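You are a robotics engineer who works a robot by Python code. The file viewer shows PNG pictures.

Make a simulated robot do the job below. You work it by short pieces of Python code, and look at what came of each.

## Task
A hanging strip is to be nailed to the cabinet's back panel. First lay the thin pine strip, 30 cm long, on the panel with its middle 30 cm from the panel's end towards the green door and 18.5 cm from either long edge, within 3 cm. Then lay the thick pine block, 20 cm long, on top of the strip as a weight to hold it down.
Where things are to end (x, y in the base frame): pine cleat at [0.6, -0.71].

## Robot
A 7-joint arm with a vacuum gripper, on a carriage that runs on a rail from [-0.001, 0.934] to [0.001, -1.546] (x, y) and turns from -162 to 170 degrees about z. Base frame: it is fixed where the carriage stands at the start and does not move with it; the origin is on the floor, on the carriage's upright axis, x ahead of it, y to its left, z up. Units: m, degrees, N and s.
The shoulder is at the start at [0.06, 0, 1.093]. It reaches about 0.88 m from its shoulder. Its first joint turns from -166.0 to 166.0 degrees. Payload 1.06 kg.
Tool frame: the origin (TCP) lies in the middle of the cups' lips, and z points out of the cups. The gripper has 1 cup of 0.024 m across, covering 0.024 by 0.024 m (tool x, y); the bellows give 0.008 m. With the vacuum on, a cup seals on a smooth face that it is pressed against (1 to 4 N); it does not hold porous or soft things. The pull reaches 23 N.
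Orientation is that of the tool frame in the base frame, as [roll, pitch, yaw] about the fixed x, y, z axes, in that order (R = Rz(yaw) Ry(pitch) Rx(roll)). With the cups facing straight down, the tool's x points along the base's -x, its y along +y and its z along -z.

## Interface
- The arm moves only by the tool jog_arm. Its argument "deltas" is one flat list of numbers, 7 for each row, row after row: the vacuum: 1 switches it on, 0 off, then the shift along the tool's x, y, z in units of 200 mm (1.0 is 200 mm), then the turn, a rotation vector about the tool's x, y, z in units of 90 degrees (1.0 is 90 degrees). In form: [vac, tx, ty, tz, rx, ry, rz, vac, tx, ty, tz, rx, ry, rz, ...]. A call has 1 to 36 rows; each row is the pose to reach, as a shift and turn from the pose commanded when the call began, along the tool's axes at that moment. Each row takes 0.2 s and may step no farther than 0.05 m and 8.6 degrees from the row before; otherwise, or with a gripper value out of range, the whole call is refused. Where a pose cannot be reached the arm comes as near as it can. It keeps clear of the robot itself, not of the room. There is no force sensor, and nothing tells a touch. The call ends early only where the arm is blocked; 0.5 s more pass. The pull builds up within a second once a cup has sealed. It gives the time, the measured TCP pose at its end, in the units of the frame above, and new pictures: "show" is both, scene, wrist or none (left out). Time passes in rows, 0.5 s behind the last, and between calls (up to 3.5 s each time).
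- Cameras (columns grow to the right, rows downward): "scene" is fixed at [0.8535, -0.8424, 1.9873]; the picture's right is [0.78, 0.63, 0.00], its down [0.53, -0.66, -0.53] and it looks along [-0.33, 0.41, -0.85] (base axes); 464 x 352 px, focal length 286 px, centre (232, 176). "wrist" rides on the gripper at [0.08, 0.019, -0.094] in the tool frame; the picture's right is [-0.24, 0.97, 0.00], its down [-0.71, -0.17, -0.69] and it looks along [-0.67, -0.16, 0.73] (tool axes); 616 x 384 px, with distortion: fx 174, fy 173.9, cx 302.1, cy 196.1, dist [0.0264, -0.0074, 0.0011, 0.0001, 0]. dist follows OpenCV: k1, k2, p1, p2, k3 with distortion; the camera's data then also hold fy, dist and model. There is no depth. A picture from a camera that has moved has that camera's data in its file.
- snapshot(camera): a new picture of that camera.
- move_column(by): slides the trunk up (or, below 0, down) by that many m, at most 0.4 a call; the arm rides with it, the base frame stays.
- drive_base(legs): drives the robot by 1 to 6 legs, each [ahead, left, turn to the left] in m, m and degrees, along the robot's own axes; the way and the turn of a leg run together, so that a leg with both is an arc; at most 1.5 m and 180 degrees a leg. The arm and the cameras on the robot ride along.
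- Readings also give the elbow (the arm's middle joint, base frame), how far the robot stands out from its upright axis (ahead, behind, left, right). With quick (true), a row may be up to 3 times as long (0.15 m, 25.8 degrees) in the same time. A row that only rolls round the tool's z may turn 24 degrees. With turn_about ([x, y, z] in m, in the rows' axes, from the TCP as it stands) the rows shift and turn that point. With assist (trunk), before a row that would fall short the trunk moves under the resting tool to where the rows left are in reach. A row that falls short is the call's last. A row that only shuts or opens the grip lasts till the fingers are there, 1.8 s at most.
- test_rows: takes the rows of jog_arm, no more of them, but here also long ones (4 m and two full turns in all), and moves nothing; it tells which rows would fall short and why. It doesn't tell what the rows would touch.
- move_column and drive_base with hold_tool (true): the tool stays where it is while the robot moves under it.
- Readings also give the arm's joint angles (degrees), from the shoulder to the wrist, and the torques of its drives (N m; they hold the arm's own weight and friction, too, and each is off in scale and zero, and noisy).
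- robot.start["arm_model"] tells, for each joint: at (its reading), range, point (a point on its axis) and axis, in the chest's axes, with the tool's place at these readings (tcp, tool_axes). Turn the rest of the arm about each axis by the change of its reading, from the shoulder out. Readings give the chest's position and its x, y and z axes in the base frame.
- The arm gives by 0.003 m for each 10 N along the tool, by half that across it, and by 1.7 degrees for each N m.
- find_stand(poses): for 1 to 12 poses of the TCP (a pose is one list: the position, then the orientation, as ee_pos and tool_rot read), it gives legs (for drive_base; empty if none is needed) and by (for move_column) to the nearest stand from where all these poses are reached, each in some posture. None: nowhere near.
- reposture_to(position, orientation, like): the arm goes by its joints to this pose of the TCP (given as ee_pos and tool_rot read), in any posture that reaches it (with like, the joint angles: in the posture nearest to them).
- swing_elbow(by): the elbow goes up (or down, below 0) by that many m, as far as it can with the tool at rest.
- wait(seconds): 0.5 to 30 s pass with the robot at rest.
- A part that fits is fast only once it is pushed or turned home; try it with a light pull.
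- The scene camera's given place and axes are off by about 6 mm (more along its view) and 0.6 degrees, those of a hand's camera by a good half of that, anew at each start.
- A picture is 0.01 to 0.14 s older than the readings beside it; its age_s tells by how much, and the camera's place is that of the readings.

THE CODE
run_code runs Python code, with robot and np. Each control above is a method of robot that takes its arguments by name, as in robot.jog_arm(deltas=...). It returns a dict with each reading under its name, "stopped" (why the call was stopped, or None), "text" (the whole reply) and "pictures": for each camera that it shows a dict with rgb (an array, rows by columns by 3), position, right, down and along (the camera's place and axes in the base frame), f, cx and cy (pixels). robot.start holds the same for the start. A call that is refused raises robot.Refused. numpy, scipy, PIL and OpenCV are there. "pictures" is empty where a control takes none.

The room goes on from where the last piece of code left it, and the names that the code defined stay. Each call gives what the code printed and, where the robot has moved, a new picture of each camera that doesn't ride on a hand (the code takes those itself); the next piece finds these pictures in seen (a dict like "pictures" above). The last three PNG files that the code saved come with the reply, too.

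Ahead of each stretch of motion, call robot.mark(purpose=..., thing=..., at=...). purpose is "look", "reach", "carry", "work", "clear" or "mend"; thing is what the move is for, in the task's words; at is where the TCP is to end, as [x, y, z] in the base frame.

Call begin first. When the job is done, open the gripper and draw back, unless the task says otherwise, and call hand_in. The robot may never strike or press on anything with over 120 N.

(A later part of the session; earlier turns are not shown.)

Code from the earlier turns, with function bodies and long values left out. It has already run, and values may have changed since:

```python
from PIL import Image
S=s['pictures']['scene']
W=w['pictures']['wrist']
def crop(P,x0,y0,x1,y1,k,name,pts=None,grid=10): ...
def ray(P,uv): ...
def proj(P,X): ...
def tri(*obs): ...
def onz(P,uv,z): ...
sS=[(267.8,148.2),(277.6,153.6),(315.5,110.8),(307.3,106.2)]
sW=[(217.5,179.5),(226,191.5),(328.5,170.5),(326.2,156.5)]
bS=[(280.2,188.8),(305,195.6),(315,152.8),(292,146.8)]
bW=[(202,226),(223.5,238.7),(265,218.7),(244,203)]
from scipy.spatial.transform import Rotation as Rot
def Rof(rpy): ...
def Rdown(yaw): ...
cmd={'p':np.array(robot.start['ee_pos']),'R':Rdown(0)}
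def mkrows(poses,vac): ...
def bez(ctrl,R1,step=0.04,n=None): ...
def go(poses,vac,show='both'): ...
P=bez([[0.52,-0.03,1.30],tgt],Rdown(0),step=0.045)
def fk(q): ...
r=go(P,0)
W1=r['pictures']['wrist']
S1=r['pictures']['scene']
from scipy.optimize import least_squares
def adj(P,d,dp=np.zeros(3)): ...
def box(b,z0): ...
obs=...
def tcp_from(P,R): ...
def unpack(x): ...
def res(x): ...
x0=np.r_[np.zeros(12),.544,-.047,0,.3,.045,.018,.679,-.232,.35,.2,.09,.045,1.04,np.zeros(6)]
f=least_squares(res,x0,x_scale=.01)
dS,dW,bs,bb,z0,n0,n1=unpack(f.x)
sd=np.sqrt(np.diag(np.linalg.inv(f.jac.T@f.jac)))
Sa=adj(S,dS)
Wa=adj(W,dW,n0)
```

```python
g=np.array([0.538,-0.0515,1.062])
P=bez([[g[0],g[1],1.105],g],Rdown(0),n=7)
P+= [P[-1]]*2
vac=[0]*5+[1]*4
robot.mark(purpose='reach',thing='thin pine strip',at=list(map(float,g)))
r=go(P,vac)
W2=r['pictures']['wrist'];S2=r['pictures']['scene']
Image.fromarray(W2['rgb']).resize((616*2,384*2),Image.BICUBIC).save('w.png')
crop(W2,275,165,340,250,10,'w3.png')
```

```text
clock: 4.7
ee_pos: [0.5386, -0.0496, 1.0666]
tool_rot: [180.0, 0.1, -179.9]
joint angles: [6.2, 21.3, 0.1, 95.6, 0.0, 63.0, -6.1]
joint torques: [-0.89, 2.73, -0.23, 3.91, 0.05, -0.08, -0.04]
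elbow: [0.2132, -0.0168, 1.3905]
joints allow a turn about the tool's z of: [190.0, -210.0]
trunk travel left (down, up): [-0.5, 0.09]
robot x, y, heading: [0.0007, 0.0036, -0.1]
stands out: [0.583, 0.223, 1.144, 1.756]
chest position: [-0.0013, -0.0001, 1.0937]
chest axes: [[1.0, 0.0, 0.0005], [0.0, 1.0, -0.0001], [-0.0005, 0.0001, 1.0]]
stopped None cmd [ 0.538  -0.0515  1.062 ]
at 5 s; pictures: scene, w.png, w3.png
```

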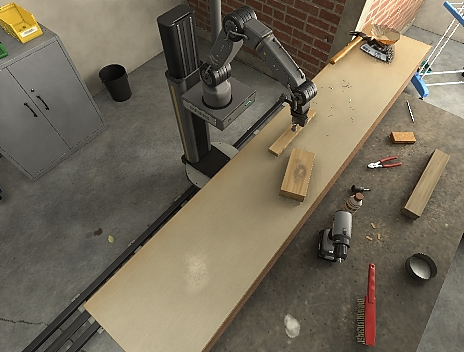

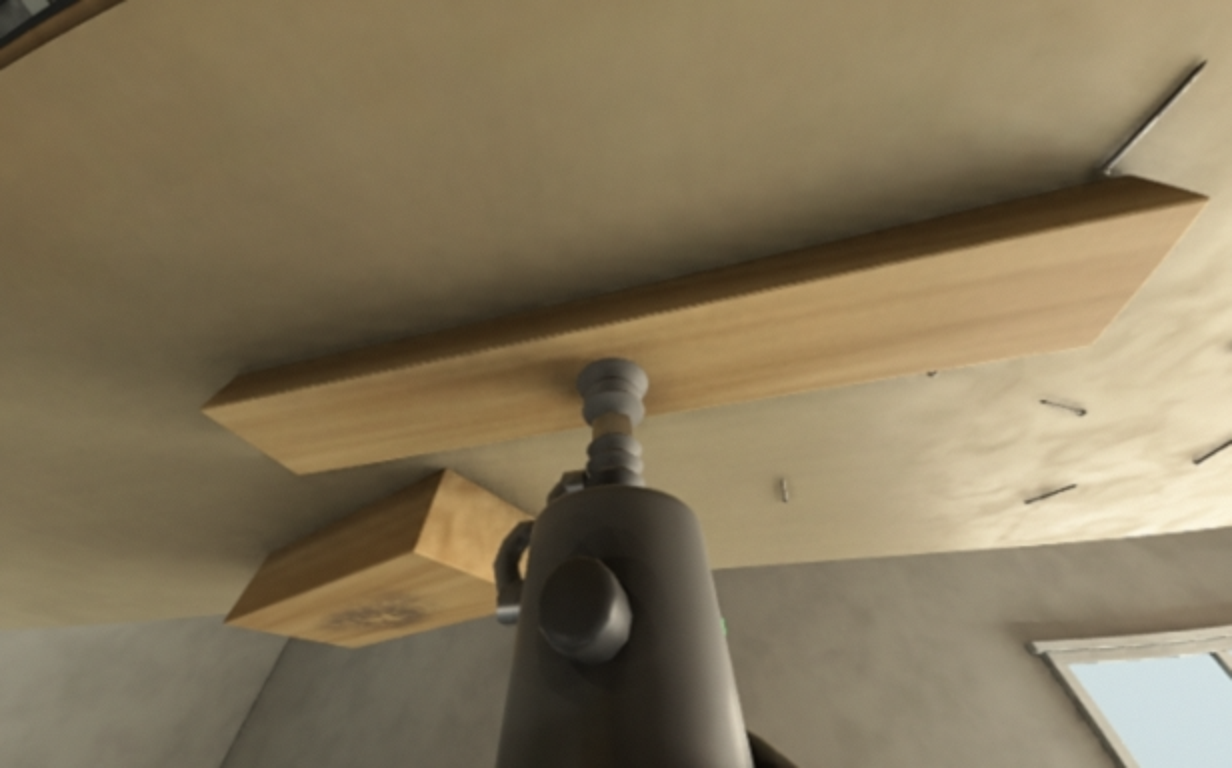

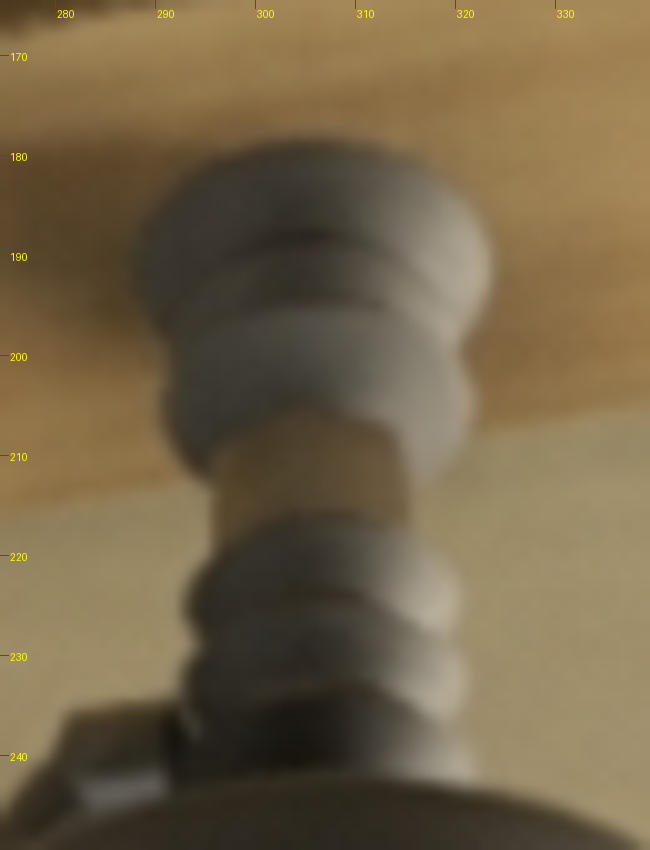

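```python
crop(W2,90,175,290,335,6,'w.png')
crop(W2,520,70,616,190,8,'w2.png')
print(W2['position'],tcp_from(W2,Rdown(0.1)))
```

```text
[ 0.4585 -0.0308  1.1596] [ 0.5385 -0.0497  1.0656]
at 5 s; pictures: w.png, w2.png
```

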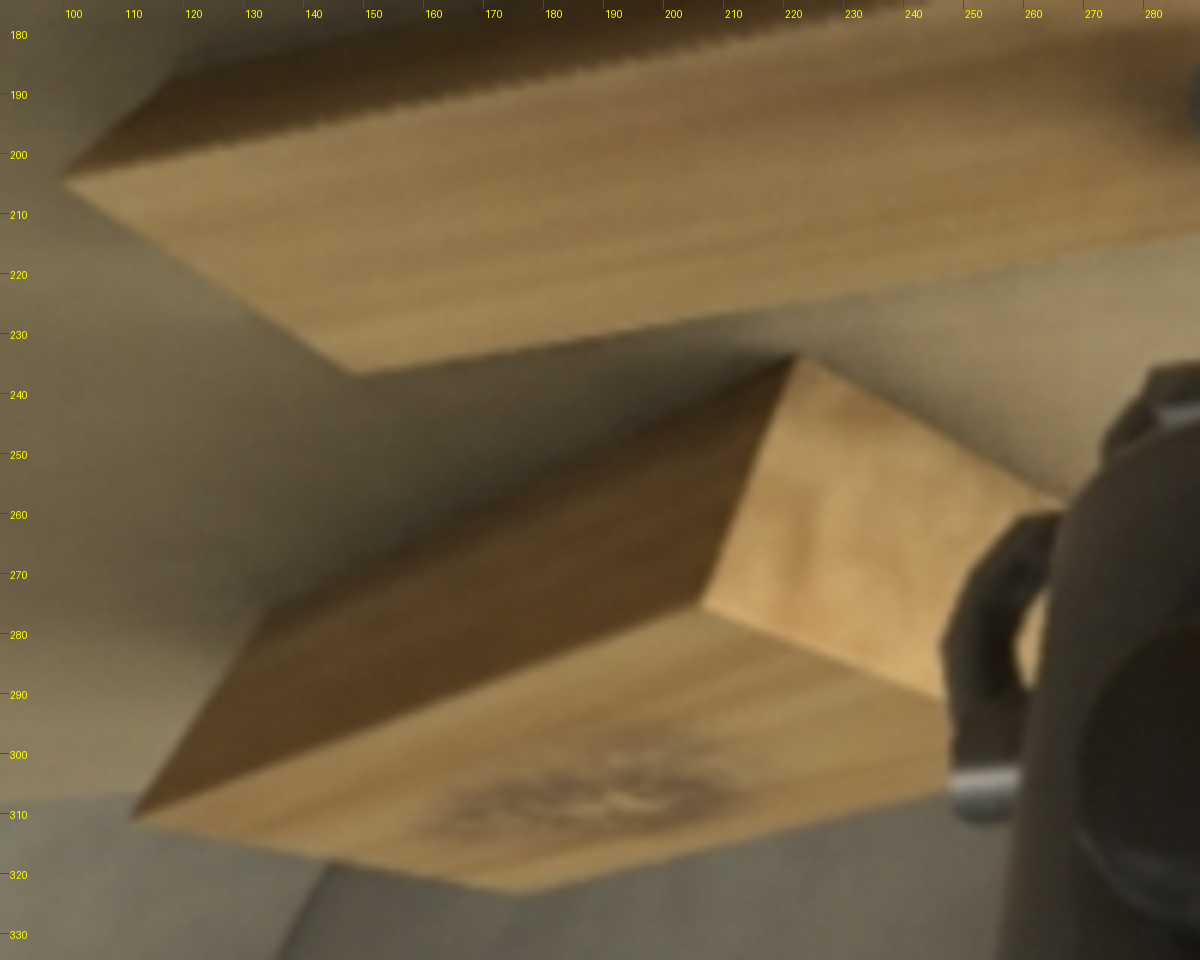

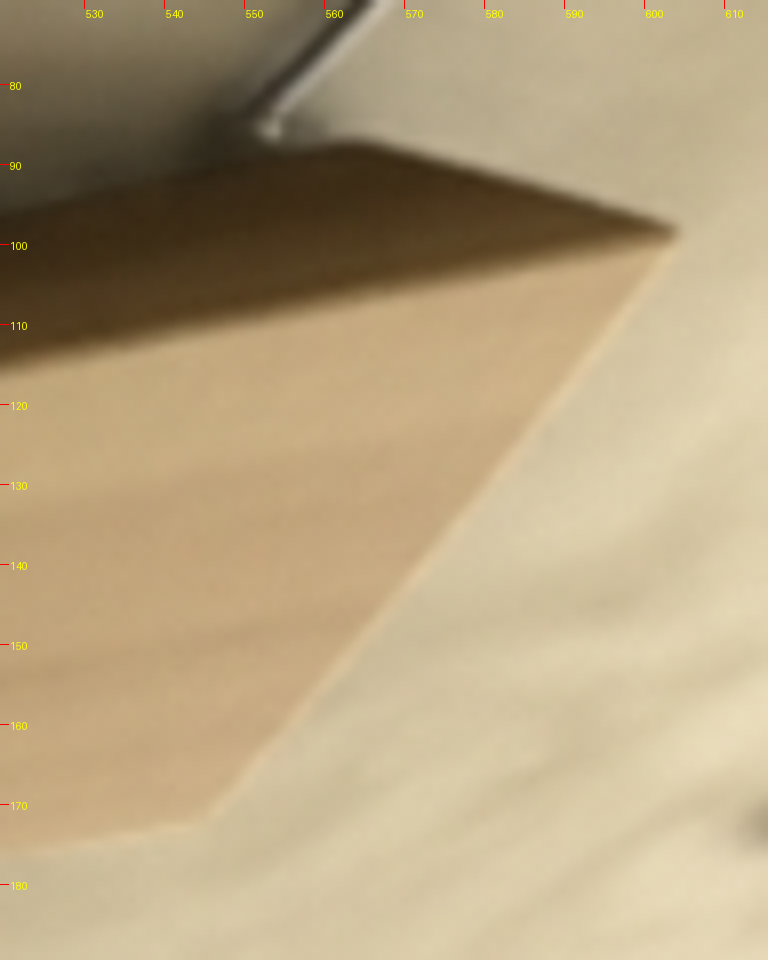

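```python
for i,uv in enumerate([(99.5,204.3),(148.8,237.2),(545,172.2),(604.8,98.3)]): obs.append(('W2','s',i,uv,.5))
obs+=[('W2','s',7,(564,86.7),.6),('W2','s',4,(119,186.5),1.),('W2','b',0,(110.8,311.2),.5),('W2','b',1,(176,323.6),.8),('W2','b',3,(206.2,275.3),.5),('W2','b',7,(222.7,233),.6),('W2','b',4,(134.5,275.5),1.2)]
def res(x):
    dS,dW,bs,bb,z0,n0,n1=unpack(x);n2=x[31:34];rr=x[34:43].reshape(3,3)
    C={'S':adj(S,dS),'W':adj(W,dW+np.r_[0,0,0,rr[0]],n0),'W1':adj(W1,dW+np.r_[0,0,0,rr[1]],n1),'W2':adj(W2,dW+np.r_[0,0,0,rr[2]],n2)}
    Bx={'s':box(bs,z0),'b':box(bb,z0)}
    e=[(proj(C[k],Bx[b][i])[0]-uv)/sg for k,b,i,uv,sg in obs]
    e.append((proj(adj(W1,dW),tcp_from(W1,Rdown(0.1)))[0]-(305.7,187.7))/1.0)
    e.append((proj(C['S'],[0.5444,-0.046,1.125])[0]-(296.8,118.7))/.7)
    e.append((proj(C['S'],[0.3598,0.0756,1.3535])[0]-(286.5,34.8))/1.0)
    e+=[dS[:3]/[.006,.006,.01],dS[3:]/np.radians(.6),dW[:3]/.0035,dW[3:]/np.radians(.35),n0/.001,n1/.001,n2/.001,rr.ravel()/np.radians(.1),[(bs[3]-.3)/.002,(bb[3]-.2)/.002]]
    return np.concatenate(e)
f=least_squares(res,np.r_[f.x[:31],np.zeros(12)],x_scale=.01);dS,dW,bs,bb,z0,n0,n1=unpack(f.x)
print('cost',f.cost,len(f.fun));print(dS[:3],np.degrees(dS[3:]),dW[:3],np.degrees(dW[3:]));print(bs,bb,z0,np.degrees([bs[2],bb[2]]),n0,n1,f.x[31:34])
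robot.mark(purpose='carry',thing='thin pine strip',at=[0.538,-0.051,1.142])
r=robot.move_column(by=0.08);print(r['text'])
W3=robot.snapshot(camera='wrist')['pictures']['wrist']
Image.fromarray(W3['rgb']).resize((616*2,384*2),Image.BICUBIC).save('w.png')
```

```text
cost 13.077277297094385 130
[-0.0025 -0.0012  0.0044] [ 0.1488 -0.236  -0.3282] [-0.0025  0.0005  0.0023] [-0.2087 -0.0032 -0.0321]
[ 0.5384 -0.0509  0.0061  0.3004  0.0443  0.0191] [ 0.6727 -0.2329  0.3546  0.2002  0.0897  0.0446] 1.0478277015833337 [ 0.3495 20.318 ] [-0.0001 -0.0003  0.0002] [ 0.0005 -0.0002  0.0001] [-0.0003  0.0004 -0.0003]
clock: 6.2
ee_pos: [0.538, -0.051, 1.1429]
tool_rot: [180.0, 0.0, -179.9]
joint angles: [6.4, 21.5, 0.3, 95.9, -0.1, 62.7, -6.0]
joint torques: [-0.9, -3.36, -0.25, 0.65, 0.05, 0.1, -0.02]
elbow: [0.2142, -0.0186, 1.4668]
trunk travel left (down, up): [-0.58, 0.01]
robot x, y, heading: [0.0007, 0.0036, -0.1]
stands out: [0.583, 0.223, 1.144, 1.756]
chest position: [0.0005, 0.001, 1.1722]
chest axes: [[1.0, 0.0, 0.0], [0.0, 1.0, 0.0], [0.0, 0.0, 1.0]]
at 6 s; pictures: scene, w.png
```

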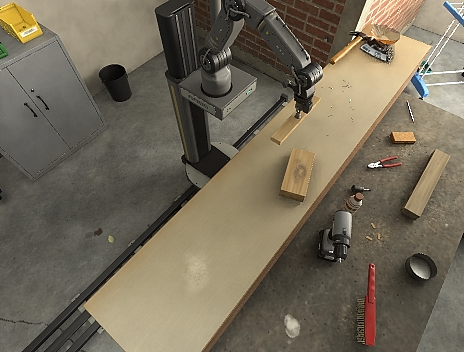

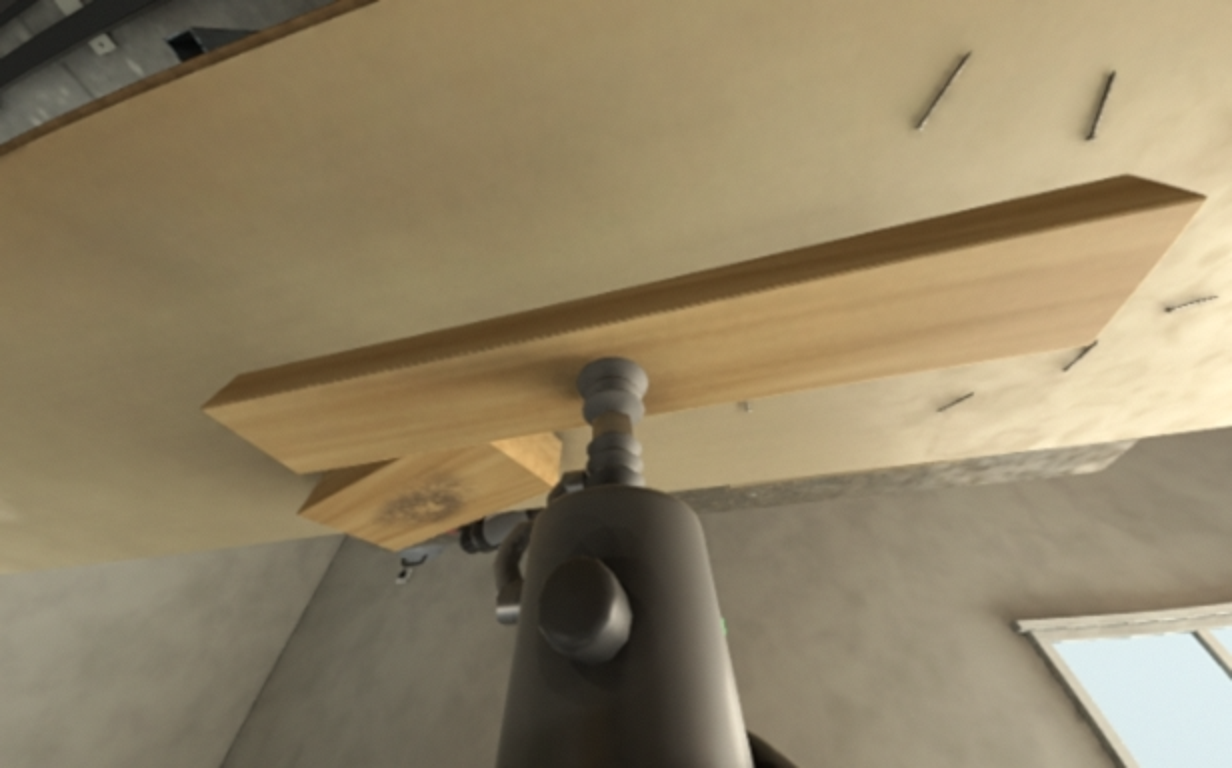

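```python
robot.mark(purpose='carry',thing='thin pine strip',at=[0.538,-0.441,1.143])
r=robot.drive_base(legs=[[0,-0.39,0]]);print(r['text'])
W4=robot.snapshot(camera='wrist')['pictures']['wrist']
Image.fromarray(W4['rgb']).resize((616*2,384*2),Image.BICUBIC).save('w.png')
print(tcp_from(W4,Rof(r['tool_rot'])))
```

```text
clock: 8.8
ee_pos: [0.5387, -0.4384, 1.1427]
tool_rot: [180.0, -0.1, -179.5]
joint angles: [6.4, 21.5, 0.4, 95.9, -0.1, 62.7, -6.0]
joint torques: [-0.93, -3.25, -0.51, 0.92, -0.01, 0.03, -0.01]
elbow: [0.2167, -0.4083, 1.4645]
trunk travel left (down, up): [-0.58, 0.01]
robot x, y, heading: [-0.0022, -0.3892, 0.4]
stands out: [0.584, 0.223, 1.537, 1.364]
chest position: [0.0006, -0.3924, 1.172]
chest axes: [[1.0, 0.008, -0.0001], [-0.008, 1.0, -0.0002], [0.0001, 0.0002, 1.0]]
[ 0.5391 -0.4372  1.1412]
at 9 s; pictures: scene, w.png
```

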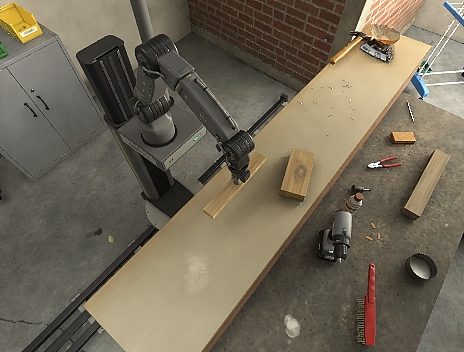

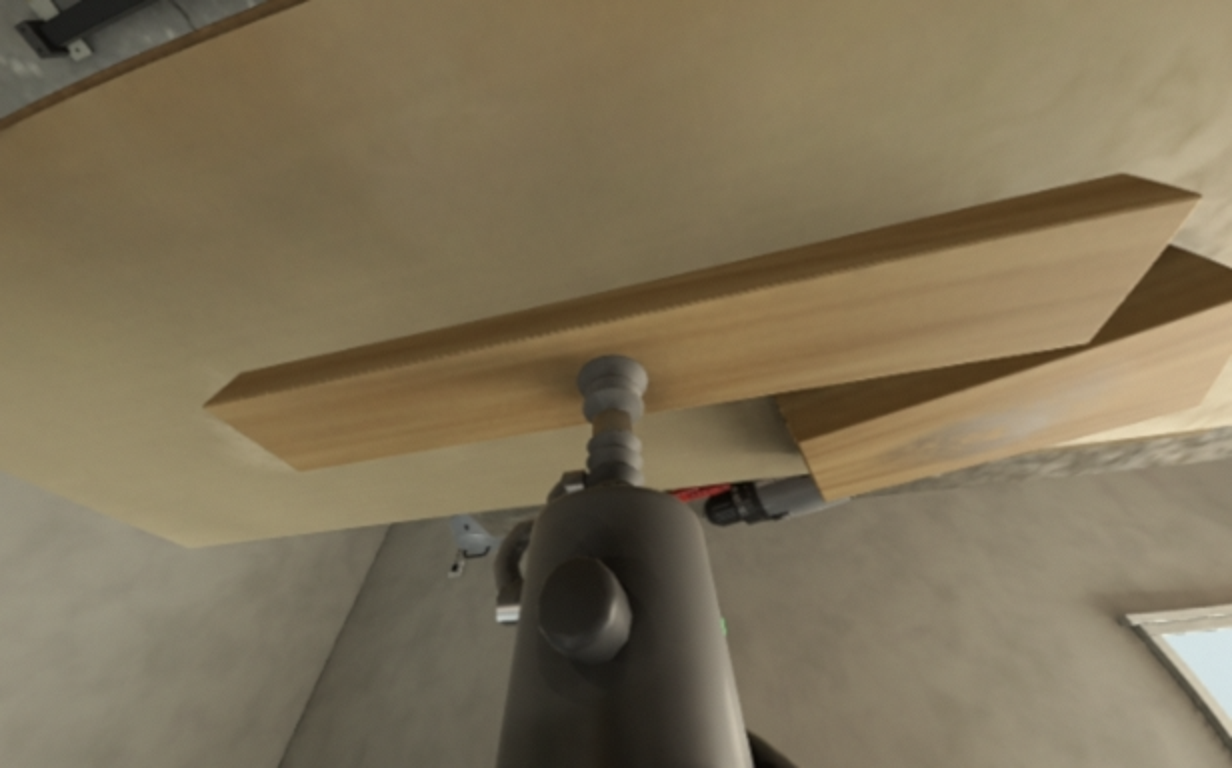

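```python
cmd['p']=np.array([0.5388,-0.4385,1.1420]);cmd['R']=Rdown(0.5)
T=np.array([0.599,-0.714,1.0665])
P=bez([[0.57,-0.60,1.142],[T[0],T[1],1.145],[T[0],T[1],1.12],T+[0,0,0.006]],Rdown(-0.3),step=0.04)
P+=[(T+[0,0,0.002],P[-1][1]),(T,P[-1][1])]
print(np.array([p for p,_ in P]))
t=robot.test_rows(deltas=mkrows(P,1));print(t['text'])
if 'every row is in reach' in t['text']:
    robot.mark(purpose='carry',thing='thin pine strip',at=list(map(float,T)))
    r=go(P,1)
    W5=r['pictures']['wrist'];S5=r['pictures']['scene']
    Image.fromarray(W5['rgb']).resize((616*2,384*2),Image.BICUBIC).save('w.png')
    crop(S5,70,150,300,352,5,'s.png')
```

```text
[[ 0.5398 -0.4438  1.142 ]
 [ 0.5427 -0.4587  1.142 ]
 [ 0.5472 -0.4813  1.142 ]
 [ 0.5531 -0.5099  1.1421]
 [ 0.56   -0.5428  1.1419]
 [ 0.5676 -0.5783  1.1413]
 [ 0.5756 -0.6145  1.1399]
 [ 0.5837 -0.6497  1.1366]
 [ 0.5912 -0.6817  1.1295]
 [ 0.5969 -0.7055  1.1143]
 [ 0.5988 -0.7133  1.093 ]
 [ 0.599  -0.714   1.0779]
 [ 0.599  -0.714   1.0725]
 [ 0.599  -0.714   1.0685]
 [ 0.599  -0.714   1.0665]]
every row is in reach
clock: 12.0
ee_pos: [0.5997, -0.7159, 1.069]
tool_rot: [-179.9, 0.0, 179.6]
joint angles: [29.5, 53.0, -3.8, 55.7, 3.1, 71.4, -31.9]
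joint torques: [-0.94, -5.06, -0.24, 2.16, 0.01, 0.14, 0.01]
elbow: [0.3088, -0.5337, 1.3428]
joints allow a turn about the tool's z of: [220.0, -150.0]
trunk travel left (down, up): [-0.58, 0.01]
robot x, y, heading: [0.0018, -0.3946, 0.5]
stands out: [0.649, 0.223, 1.538, 1.364]
chest position: [0.0001, -0.3935, 1.1734]
chest axes: [[1.0, 0.008, 0.0001], [-0.008, 1.0, -0.0001], [-0.0001, 0.0001, 1.0]]
stopped None cmd [ 0.599  -0.714   1.0665]
at 12 s; pictures: scene, w.png, s.png
```

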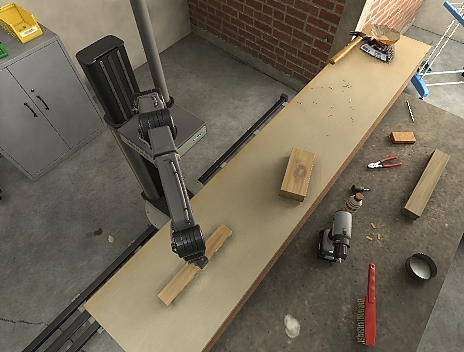

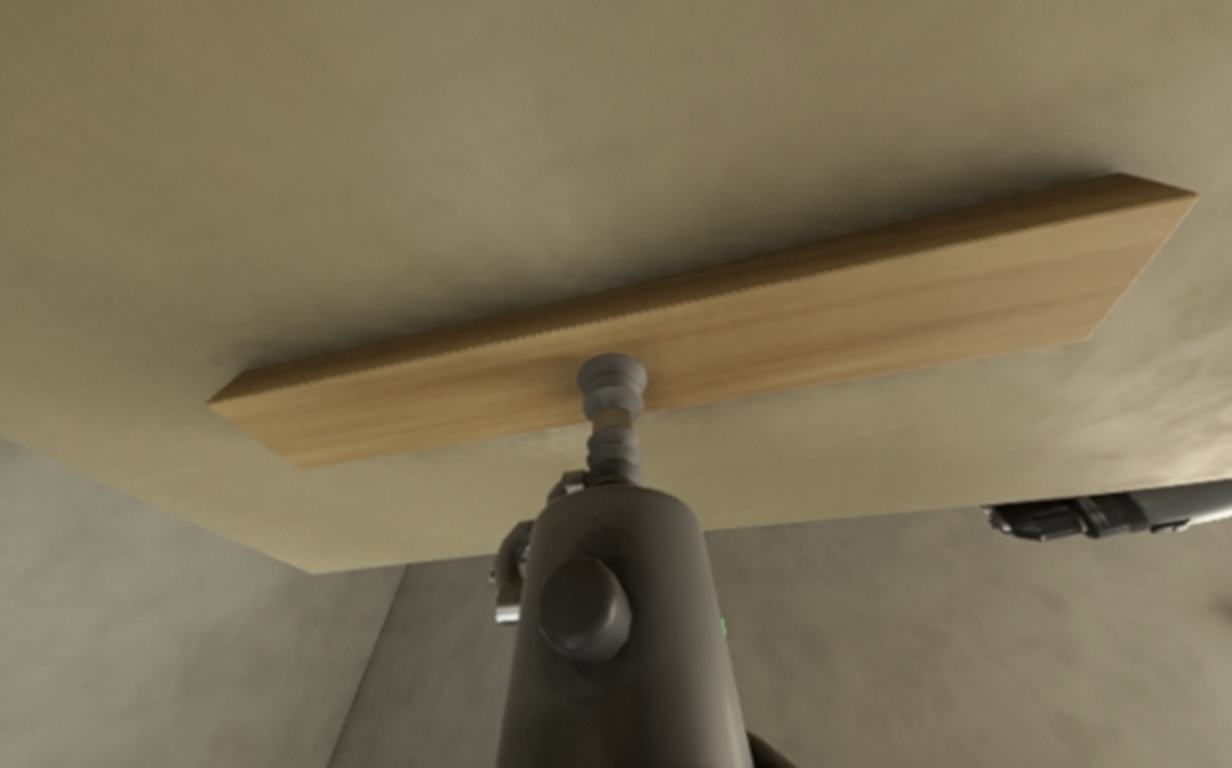

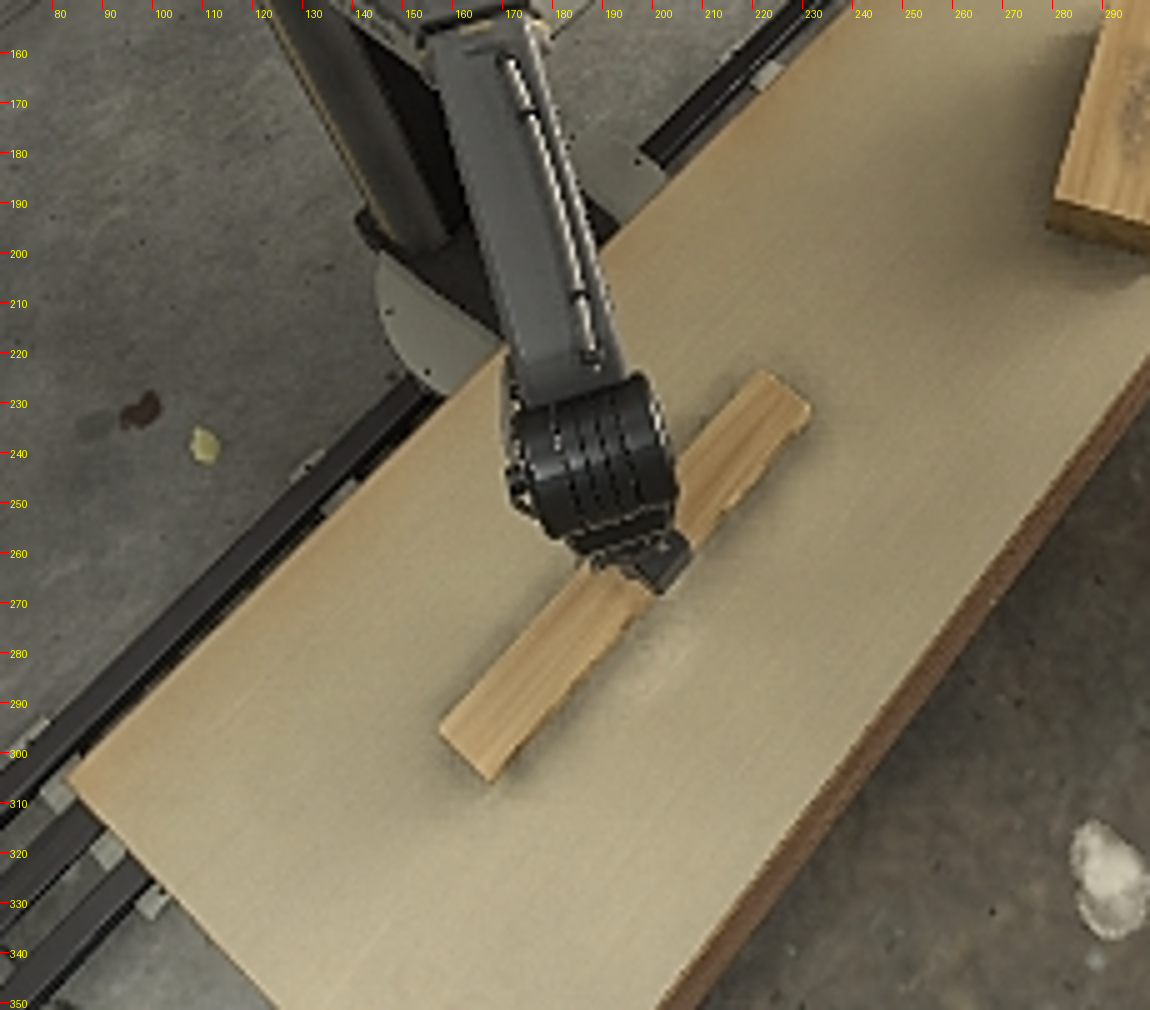

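```python
Sa=adj(S,dS)
cs=np.array([onz(Sa,uv,1.068) for uv in [(157.3,295.3),(167.5,305.5),(231.8,231),(222.3,223)]]);print(cs,cs.mean(0))
R0=cmd['R'];p0=cmd['p'].copy()
rel=[(p0,R0)]*3+[(p0+[0,0,.006],R0),(p0+[0,0,.02],R0)]
B=np.array([0.6727,-0.2329,1.091])
keep=dict(cmd);cmd['p']=p0+[0,0,.02]
hov=B+[0,0,0.04]
P=bez([[p0[0],p0[1]+0.01,1.15],[0.61,-0.55,1.17],[0.65,-0.26,1.17],hov],R0,step=0.047)
cmd.update(keep)
print(np.array([p for p,_ in P]))
t=robot.test_rows(deltas=mkrows(rel+P+[(B,R0)],0));print(t['text'])
```

```text
[[ 0.5816 -0.8657  1.068 ]
 [ 0.6256 -0.866   1.068 ]
 [ 0.6263 -0.5674  1.068 ]
 [ 0.5828 -0.5657  1.068 ]] [ 0.6041 -0.7162  1.068 ]
[[ 0.599  -0.7128  1.0915]
 [ 0.5994 -0.706   1.1043]
 [ 0.6007 -0.6889  1.119 ]
 [ 0.603  -0.6621  1.1316]
 [ 0.6064 -0.6284  1.1414]
 [ 0.6105 -0.5895  1.1488]
 [ 0.6154 -0.5472  1.1541]
 [ 0.6209 -0.5029  1.1576]
 [ 0.6269 -0.458   1.1594]
 [ 0.6333 -0.4136  1.1597]
 [ 0.64   -0.3713  1.1586]
 [ 0.6467 -0.3322  1.1561]
 [ 0.6534 -0.2977  1.1523]
 [ 0.6598 -0.2692  1.1472]
 [ 0.6657 -0.2481  1.141 ]
 [ 0.6706 -0.2361  1.1344]
 [ 0.6727 -0.2329  1.131 ]]
every row is in reach
at 12 s; pictures: scene
```

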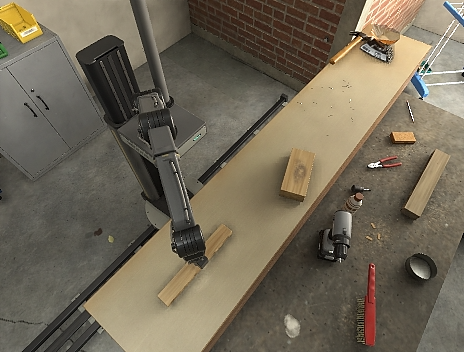

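```python
robot.mark(purpose='clear',thing='thin pine strip',at=list(map(float,rel[-1][0])))
r=go(rel,0,show='wrist')
W6=r['pictures']['wrist']
# the strip must have stayed behind before going on
Image.fromarray(W6['rgb']).resize((616*2,384*2),Image.BICUBIC).save('w0.png')
```

```text
clock: 13.8
ee_pos: [0.5997, -0.7161, 1.0869]
tool_rot: [-179.9, 0.1, 179.6]
joint angles: [29.5, 52.0, -3.8, 54.5, 3.1, 73.5, -31.9]
joint torques: [-0.85, -20.26, -0.73, -5.96, 0.03, 0.1, -0.01]
elbow: [0.3076, -0.533, 1.3465]
joints allow a turn about the tool's z of: [220.0, -150.0]
trunk travel left (down, up): [-0.58, 0.01]
robot x, y, heading: [0.0018, -0.3946, 0.5]
stands out: [0.648, 0.223, 1.538, 1.364]
chest position: [0.0001, -0.3935, 1.1733]
chest axes: [[1.0, 0.008, 0.0001], [-0.008, 1.0, -0.0001], [-0.0001, 0.0001, 1.0]]
stopped None cmd [ 0.599  -0.714   1.0865]
at 14 s; pictures: scene, w0.png
```

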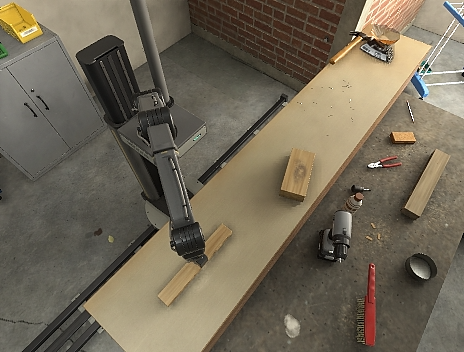

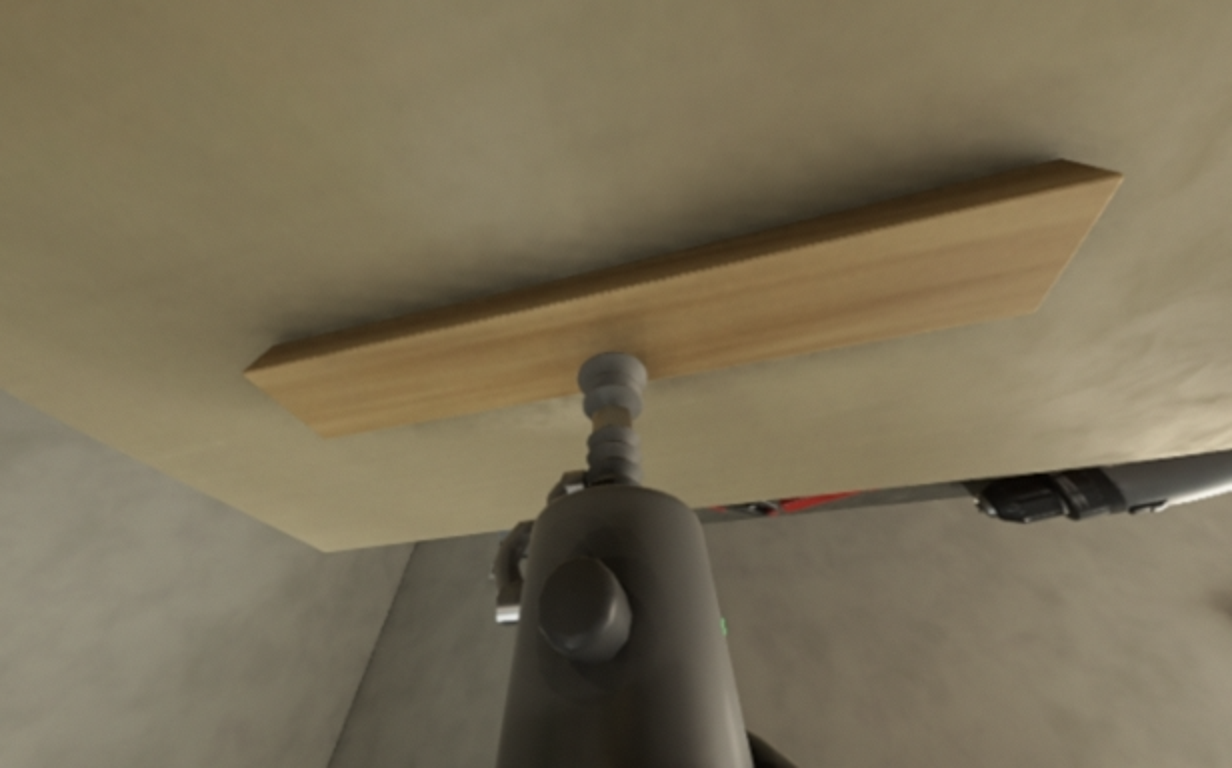

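```python
robot.mark(purpose='reach',thing='thick pine block',at=list(map(float,B)))
r=go(P,0)
W7=r['pictures']['wrist'];S7=r['pictures']['scene']
W7a=adj(W7,dW)
crop(W7,100,60,520,300,3,'w.png',pts=proj(W7a,box(bb,z0)),grid=20)
crop(S7,140,200,260,320,8,'s.png')
```

```text
clock: 17.7
ee_pos: [0.6735, -0.2346, 1.1311]
tool_rot: [-179.9, 0.0, 179.6]
joint angles: [-13.7, 51.9, 0.9, 47.0, -0.8, 81.1, 15.2]
joint torques: [-0.95, -20.72, -0.13, -5.94, 0.09, -0.05, -0.02]
elbow: [0.335, -0.3226, 1.3477]
joints allow a turn about the tool's z of: [170.0, -200.0]
trunk travel left (down, up): [-0.58, 0.01]
robot x, y, heading: [0.0018, -0.3946, 0.5]
stands out: [0.72, 0.223, 1.538, 1.364]
chest position: [0.0002, -0.3936, 1.1733]
chest axes: [[1.0, 0.008, 0.0001], [-0.008, 1.0, 0.0], [-0.0001, 0.0, 1.0]]
stopped None cmd [ 0.6727 -0.2329  1.131 ]
at 18 s; pictures: scene, w.png, s.png
```

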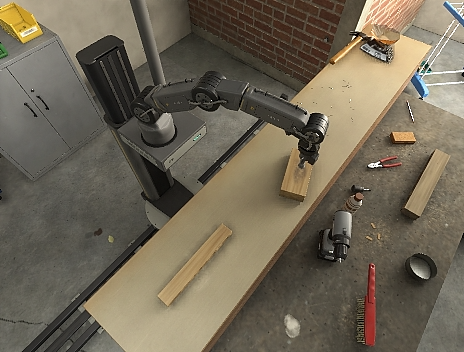

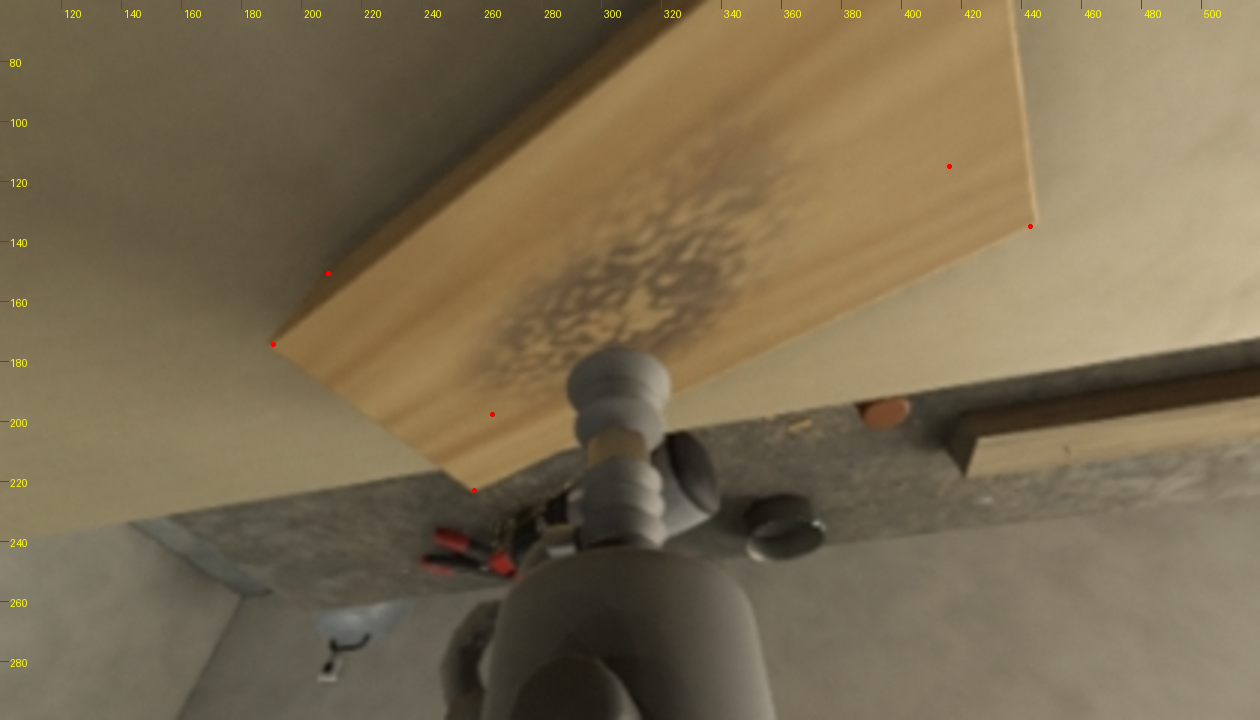

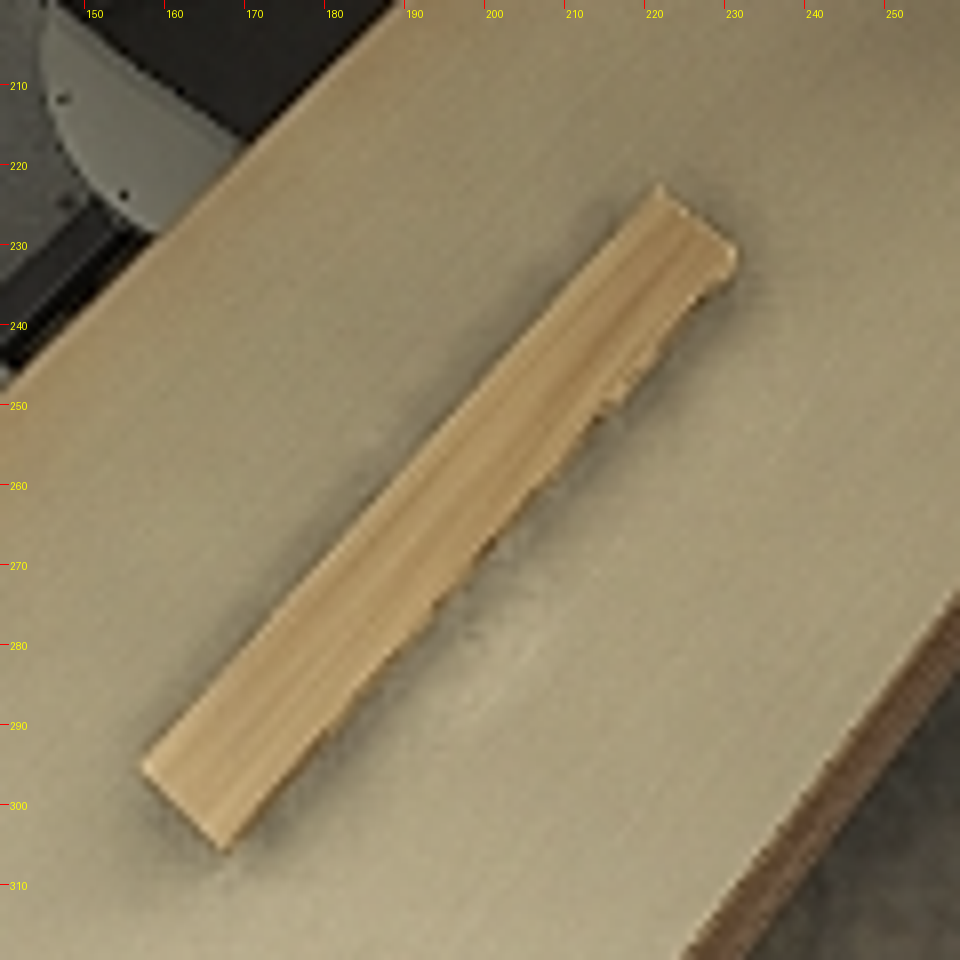

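```python
g=np.array([0.672,-0.231,1.090])
P=bez([g],R0,n=5);P+=[P[-1]]*3
robot.mark(purpose='reach',thing='thick pine block',at=list(map(float,g)))
r=go(P,[0]*3+[1]*5)
W8=r['pictures']['wrist']
Image.fromarray(W8['rgb']).resize((616*2,384*2),Image.BICUBIC).save('w.png')
crop(W8,275,165,340,250,10,'w3.png')
```

```text
clock: 19.4
ee_pos: [0.6722, -0.2337, 1.095]
tool_rot: [179.9, 0.3, 179.5]
joint angles: [-13.8, 52.8, 0.9, 51.6, -0.8, 75.4, 15.4]
joint torques: [-0.75, -1.32, -0.46, 3.72, 0.04, 0.11, -0.01]
elbow: [0.3373, -0.3229, 1.3408]
joints allow a turn about the tool's z of: [170.0, -200.0]
trunk travel left (down, up): [-0.58, 0.01]
robot x, y, heading: [0.0018, -0.3946, 0.5]
stands out: [0.719, 0.223, 1.538, 1.364]
chest position: [-0.0001, -0.3937, 1.1733]
chest axes: [[1.0, 0.008, 0.0003], [-0.008, 1.0, 0.0001], [-0.0003, -0.0001, 1.0]]
stopped None cmd [ 0.672 -0.231  1.09 ]
at 19 s; pictures: scene, w.png, w3.png
```

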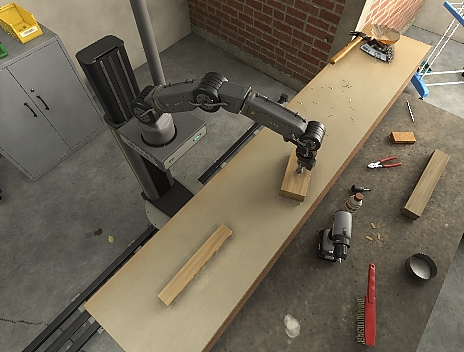

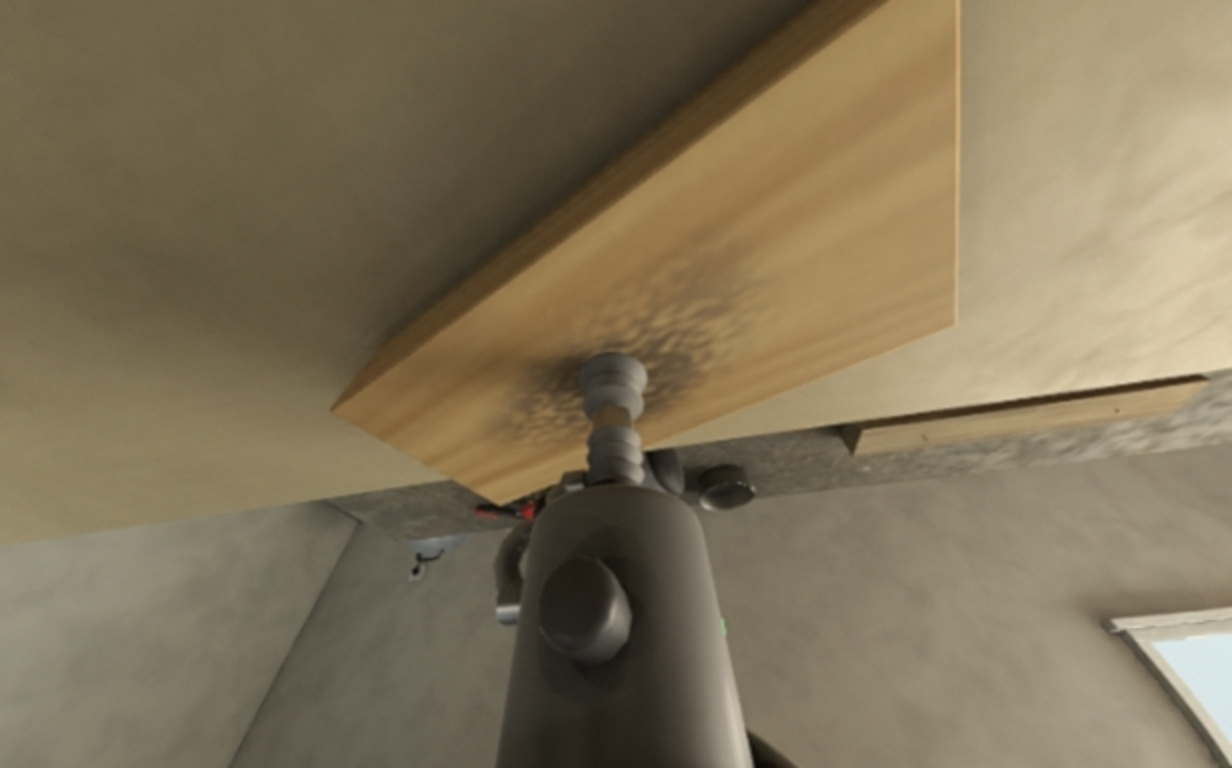

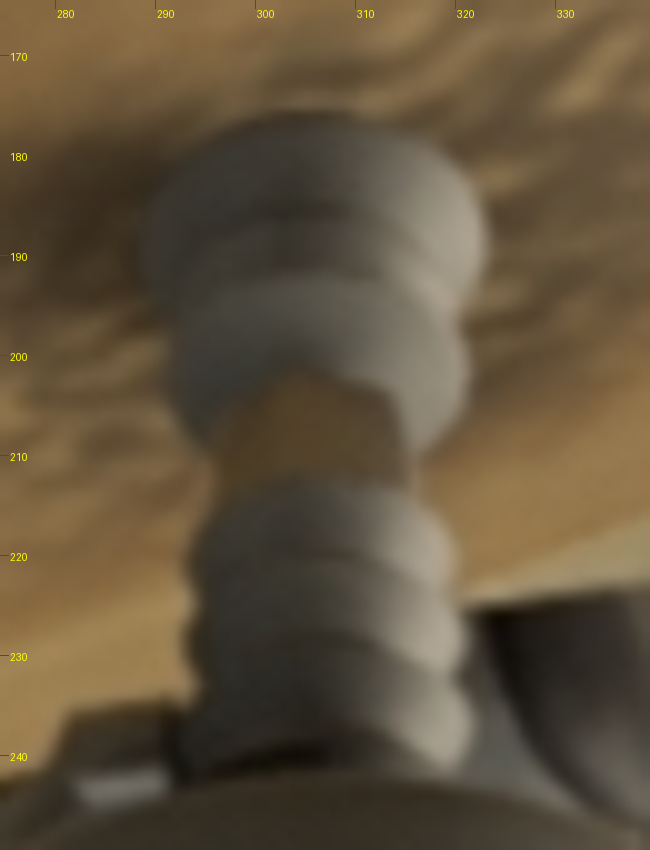

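```python
up=np.array([0.668,-0.240,1.140])
P=bez([[g[0],g[1],1.125],up],R0,n=6)
print(robot.test_rows(deltas=mkrows(P,1))['text'])
robot.mark(purpose='carry',thing='thick pine block',at=[0.599,-0.714,1.113])
r=go(P,1)
W9=r['pictures']['wrist'];S9=r['pictures']['scene']
Image.fromarray(W9['rgb']).resize((616*2,384*2),Image.BICUBIC).save('w.png')
crop(S9,250,100,350,220,8,'s.png')
```

```text
every row is in reach
clock: 21.1
ee_pos: [0.6702, -0.2419, 1.1407]
tool_rot: [-179.8, 0.0, 179.6]
joint angles: [-13.1, 50.0, 0.8, 49.0, -0.7, 81.0, 14.6]
joint torques: [-1.13, -7.46, -0.31, 0.05, 0.01, 0.12, 0.01]
elbow: [0.3311, -0.3276, 1.3548]
joints allow a turn about the tool's z of: [170.0, -200.0]
trunk travel left (down, up): [-0.58, 0.01]
robot x, y, heading: [0.0018, -0.3946, 0.5]
stands out: [0.716, 0.223, 1.538, 1.364]
chest position: [0.0006, -0.3935, 1.1733]
chest axes: [[1.0, 0.008, -0.0003], [-0.008, 1.0, -0.0001], [0.0003, 0.0001, 1.0]]
stopped None cmd [ 0.668 -0.24   1.14 ]
at 21 s; pictures: scene, w.png, s.png
```

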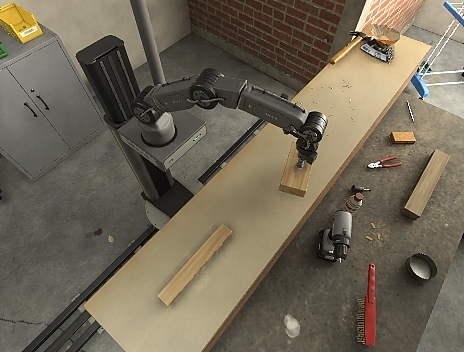

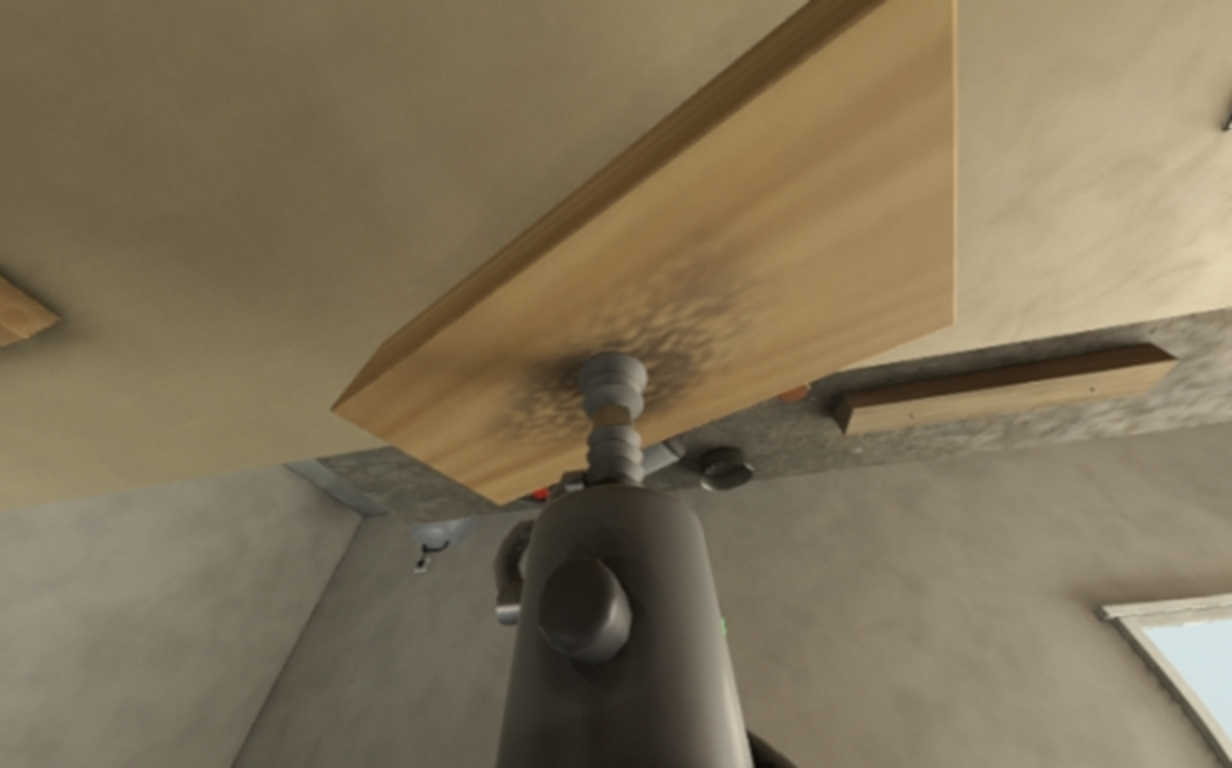

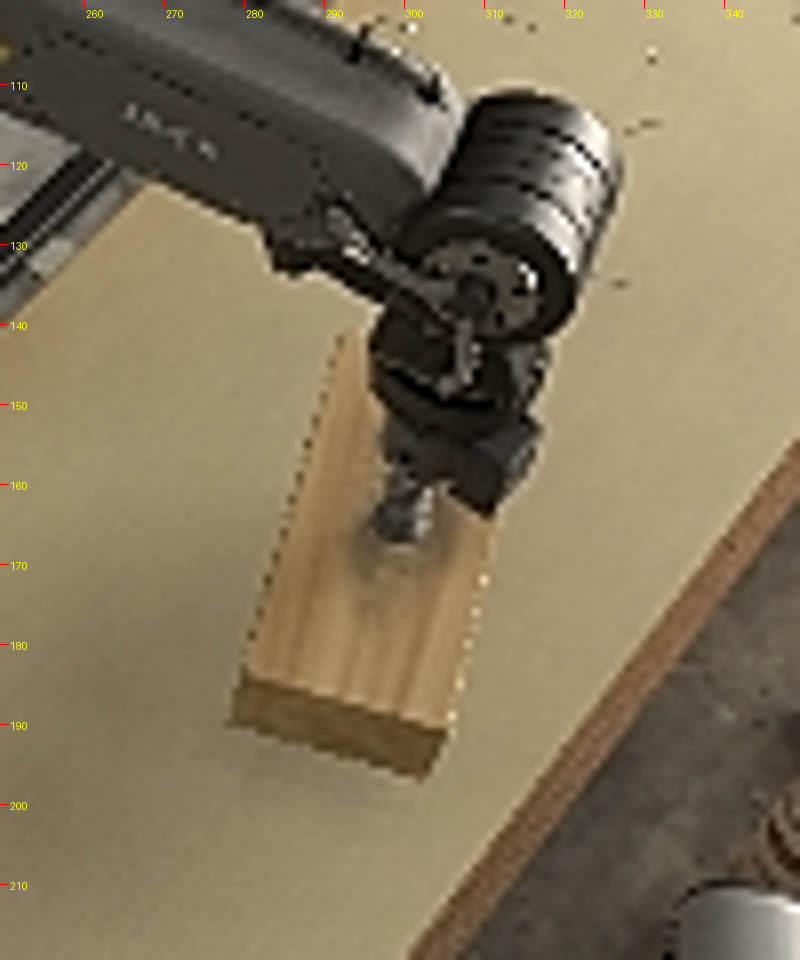

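```python
T2=np.array([0.599,-0.714,1.1125]);R2=Rdown(-20.7)
P=bez([[0.63,-0.36,1.165],[0.60,-0.62,1.16],[T2[0],T2[1],1.16],[T2[0],T2[1],1.15],T2+[0,0,0.007]],R2,step=0.038)
P+=[(T2+[0,0,0.003],R2),(T2,R2)]
print(np.array([p for p,_ in P]))
t=robot.test_rows(deltas=mkrows(P,1));print(t['text'])
if 'every row is in reach' in t['text']:
    robot.mark(purpose='carry',thing='thick pine block',at=list(map(float,T2)))
    r=go(P,1)
    W10=r['pictures']['wrist'];S10=r['pictures']['scene']
    Image.fromarray(W10['rgb']).resize((616*2,384*2),Image.BICUBIC).save('w.png')
    crop(S10,140,200,260,320,8,'s.png')
```

```text
[[ 0.6669 -0.2434  1.1407]
 [ 0.664  -0.2532  1.1425]
 [ 0.6598 -0.2689  1.145 ]
 [ 0.6547 -0.2898  1.1476]
 [ 0.6491 -0.3152  1.1502]
 [ 0.6433 -0.3445  1.1525]
 [ 0.6375 -0.3768  1.1545]
 [ 0.6318 -0.4115  1.1562]
 [ 0.6263 -0.4478  1.1574]
 [ 0.6211 -0.4848  1.1582]
 [ 0.6164 -0.522   1.1586]
 [ 0.6121 -0.5584  1.1585]
 [ 0.6084 -0.5934  1.158 ]
 [ 0.6052 -0.6262  1.1568]
 [ 0.6027 -0.6559  1.1549]
 [ 0.6007 -0.6818  1.1515]
 [ 0.5995 -0.7024  1.1454]
 [ 0.599  -0.7129  1.1334]
 [ 0.599  -0.714   1.1231]
 [ 0.599  -0.714   1.1195]
 [ 0.599  -0.714   1.1155]
 [ 0.599  -0.714   1.1125]]
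every row is in reach
clock: 25.7
ee_pos: [0.6003, -0.7153, 1.1144]
tool_rot: [-180.0, -0.1, 159.4]
joint angles: [28.0, 51.4, -7.3, 51.1, 5.8, 77.9, -12.7]
joint torques: [-1.0, -2.7, -0.16, 2.14, 0.0, -0.1, 0.0]
elbow: [0.3086, -0.5281, 1.3499]
joints allow a turn about the tool's z of: [200.0, -170.0]
trunk travel left (down, up): [-0.58, 0.01]
robot x, y, heading: [0.0018, -0.3946, 0.5]
stands out: [0.65, 0.223, 1.538, 1.364]
chest position: [0.0, -0.3935, 1.1735]
chest axes: [[1.0, 0.008, 0.0002], [-0.008, 1.0, -0.0001], [-0.0002, 0.0001, 1.0]]
stopped None cmd [ 0.599  -0.714   1.1125]
at 26 s; pictures: scene, w.png, s.png
```

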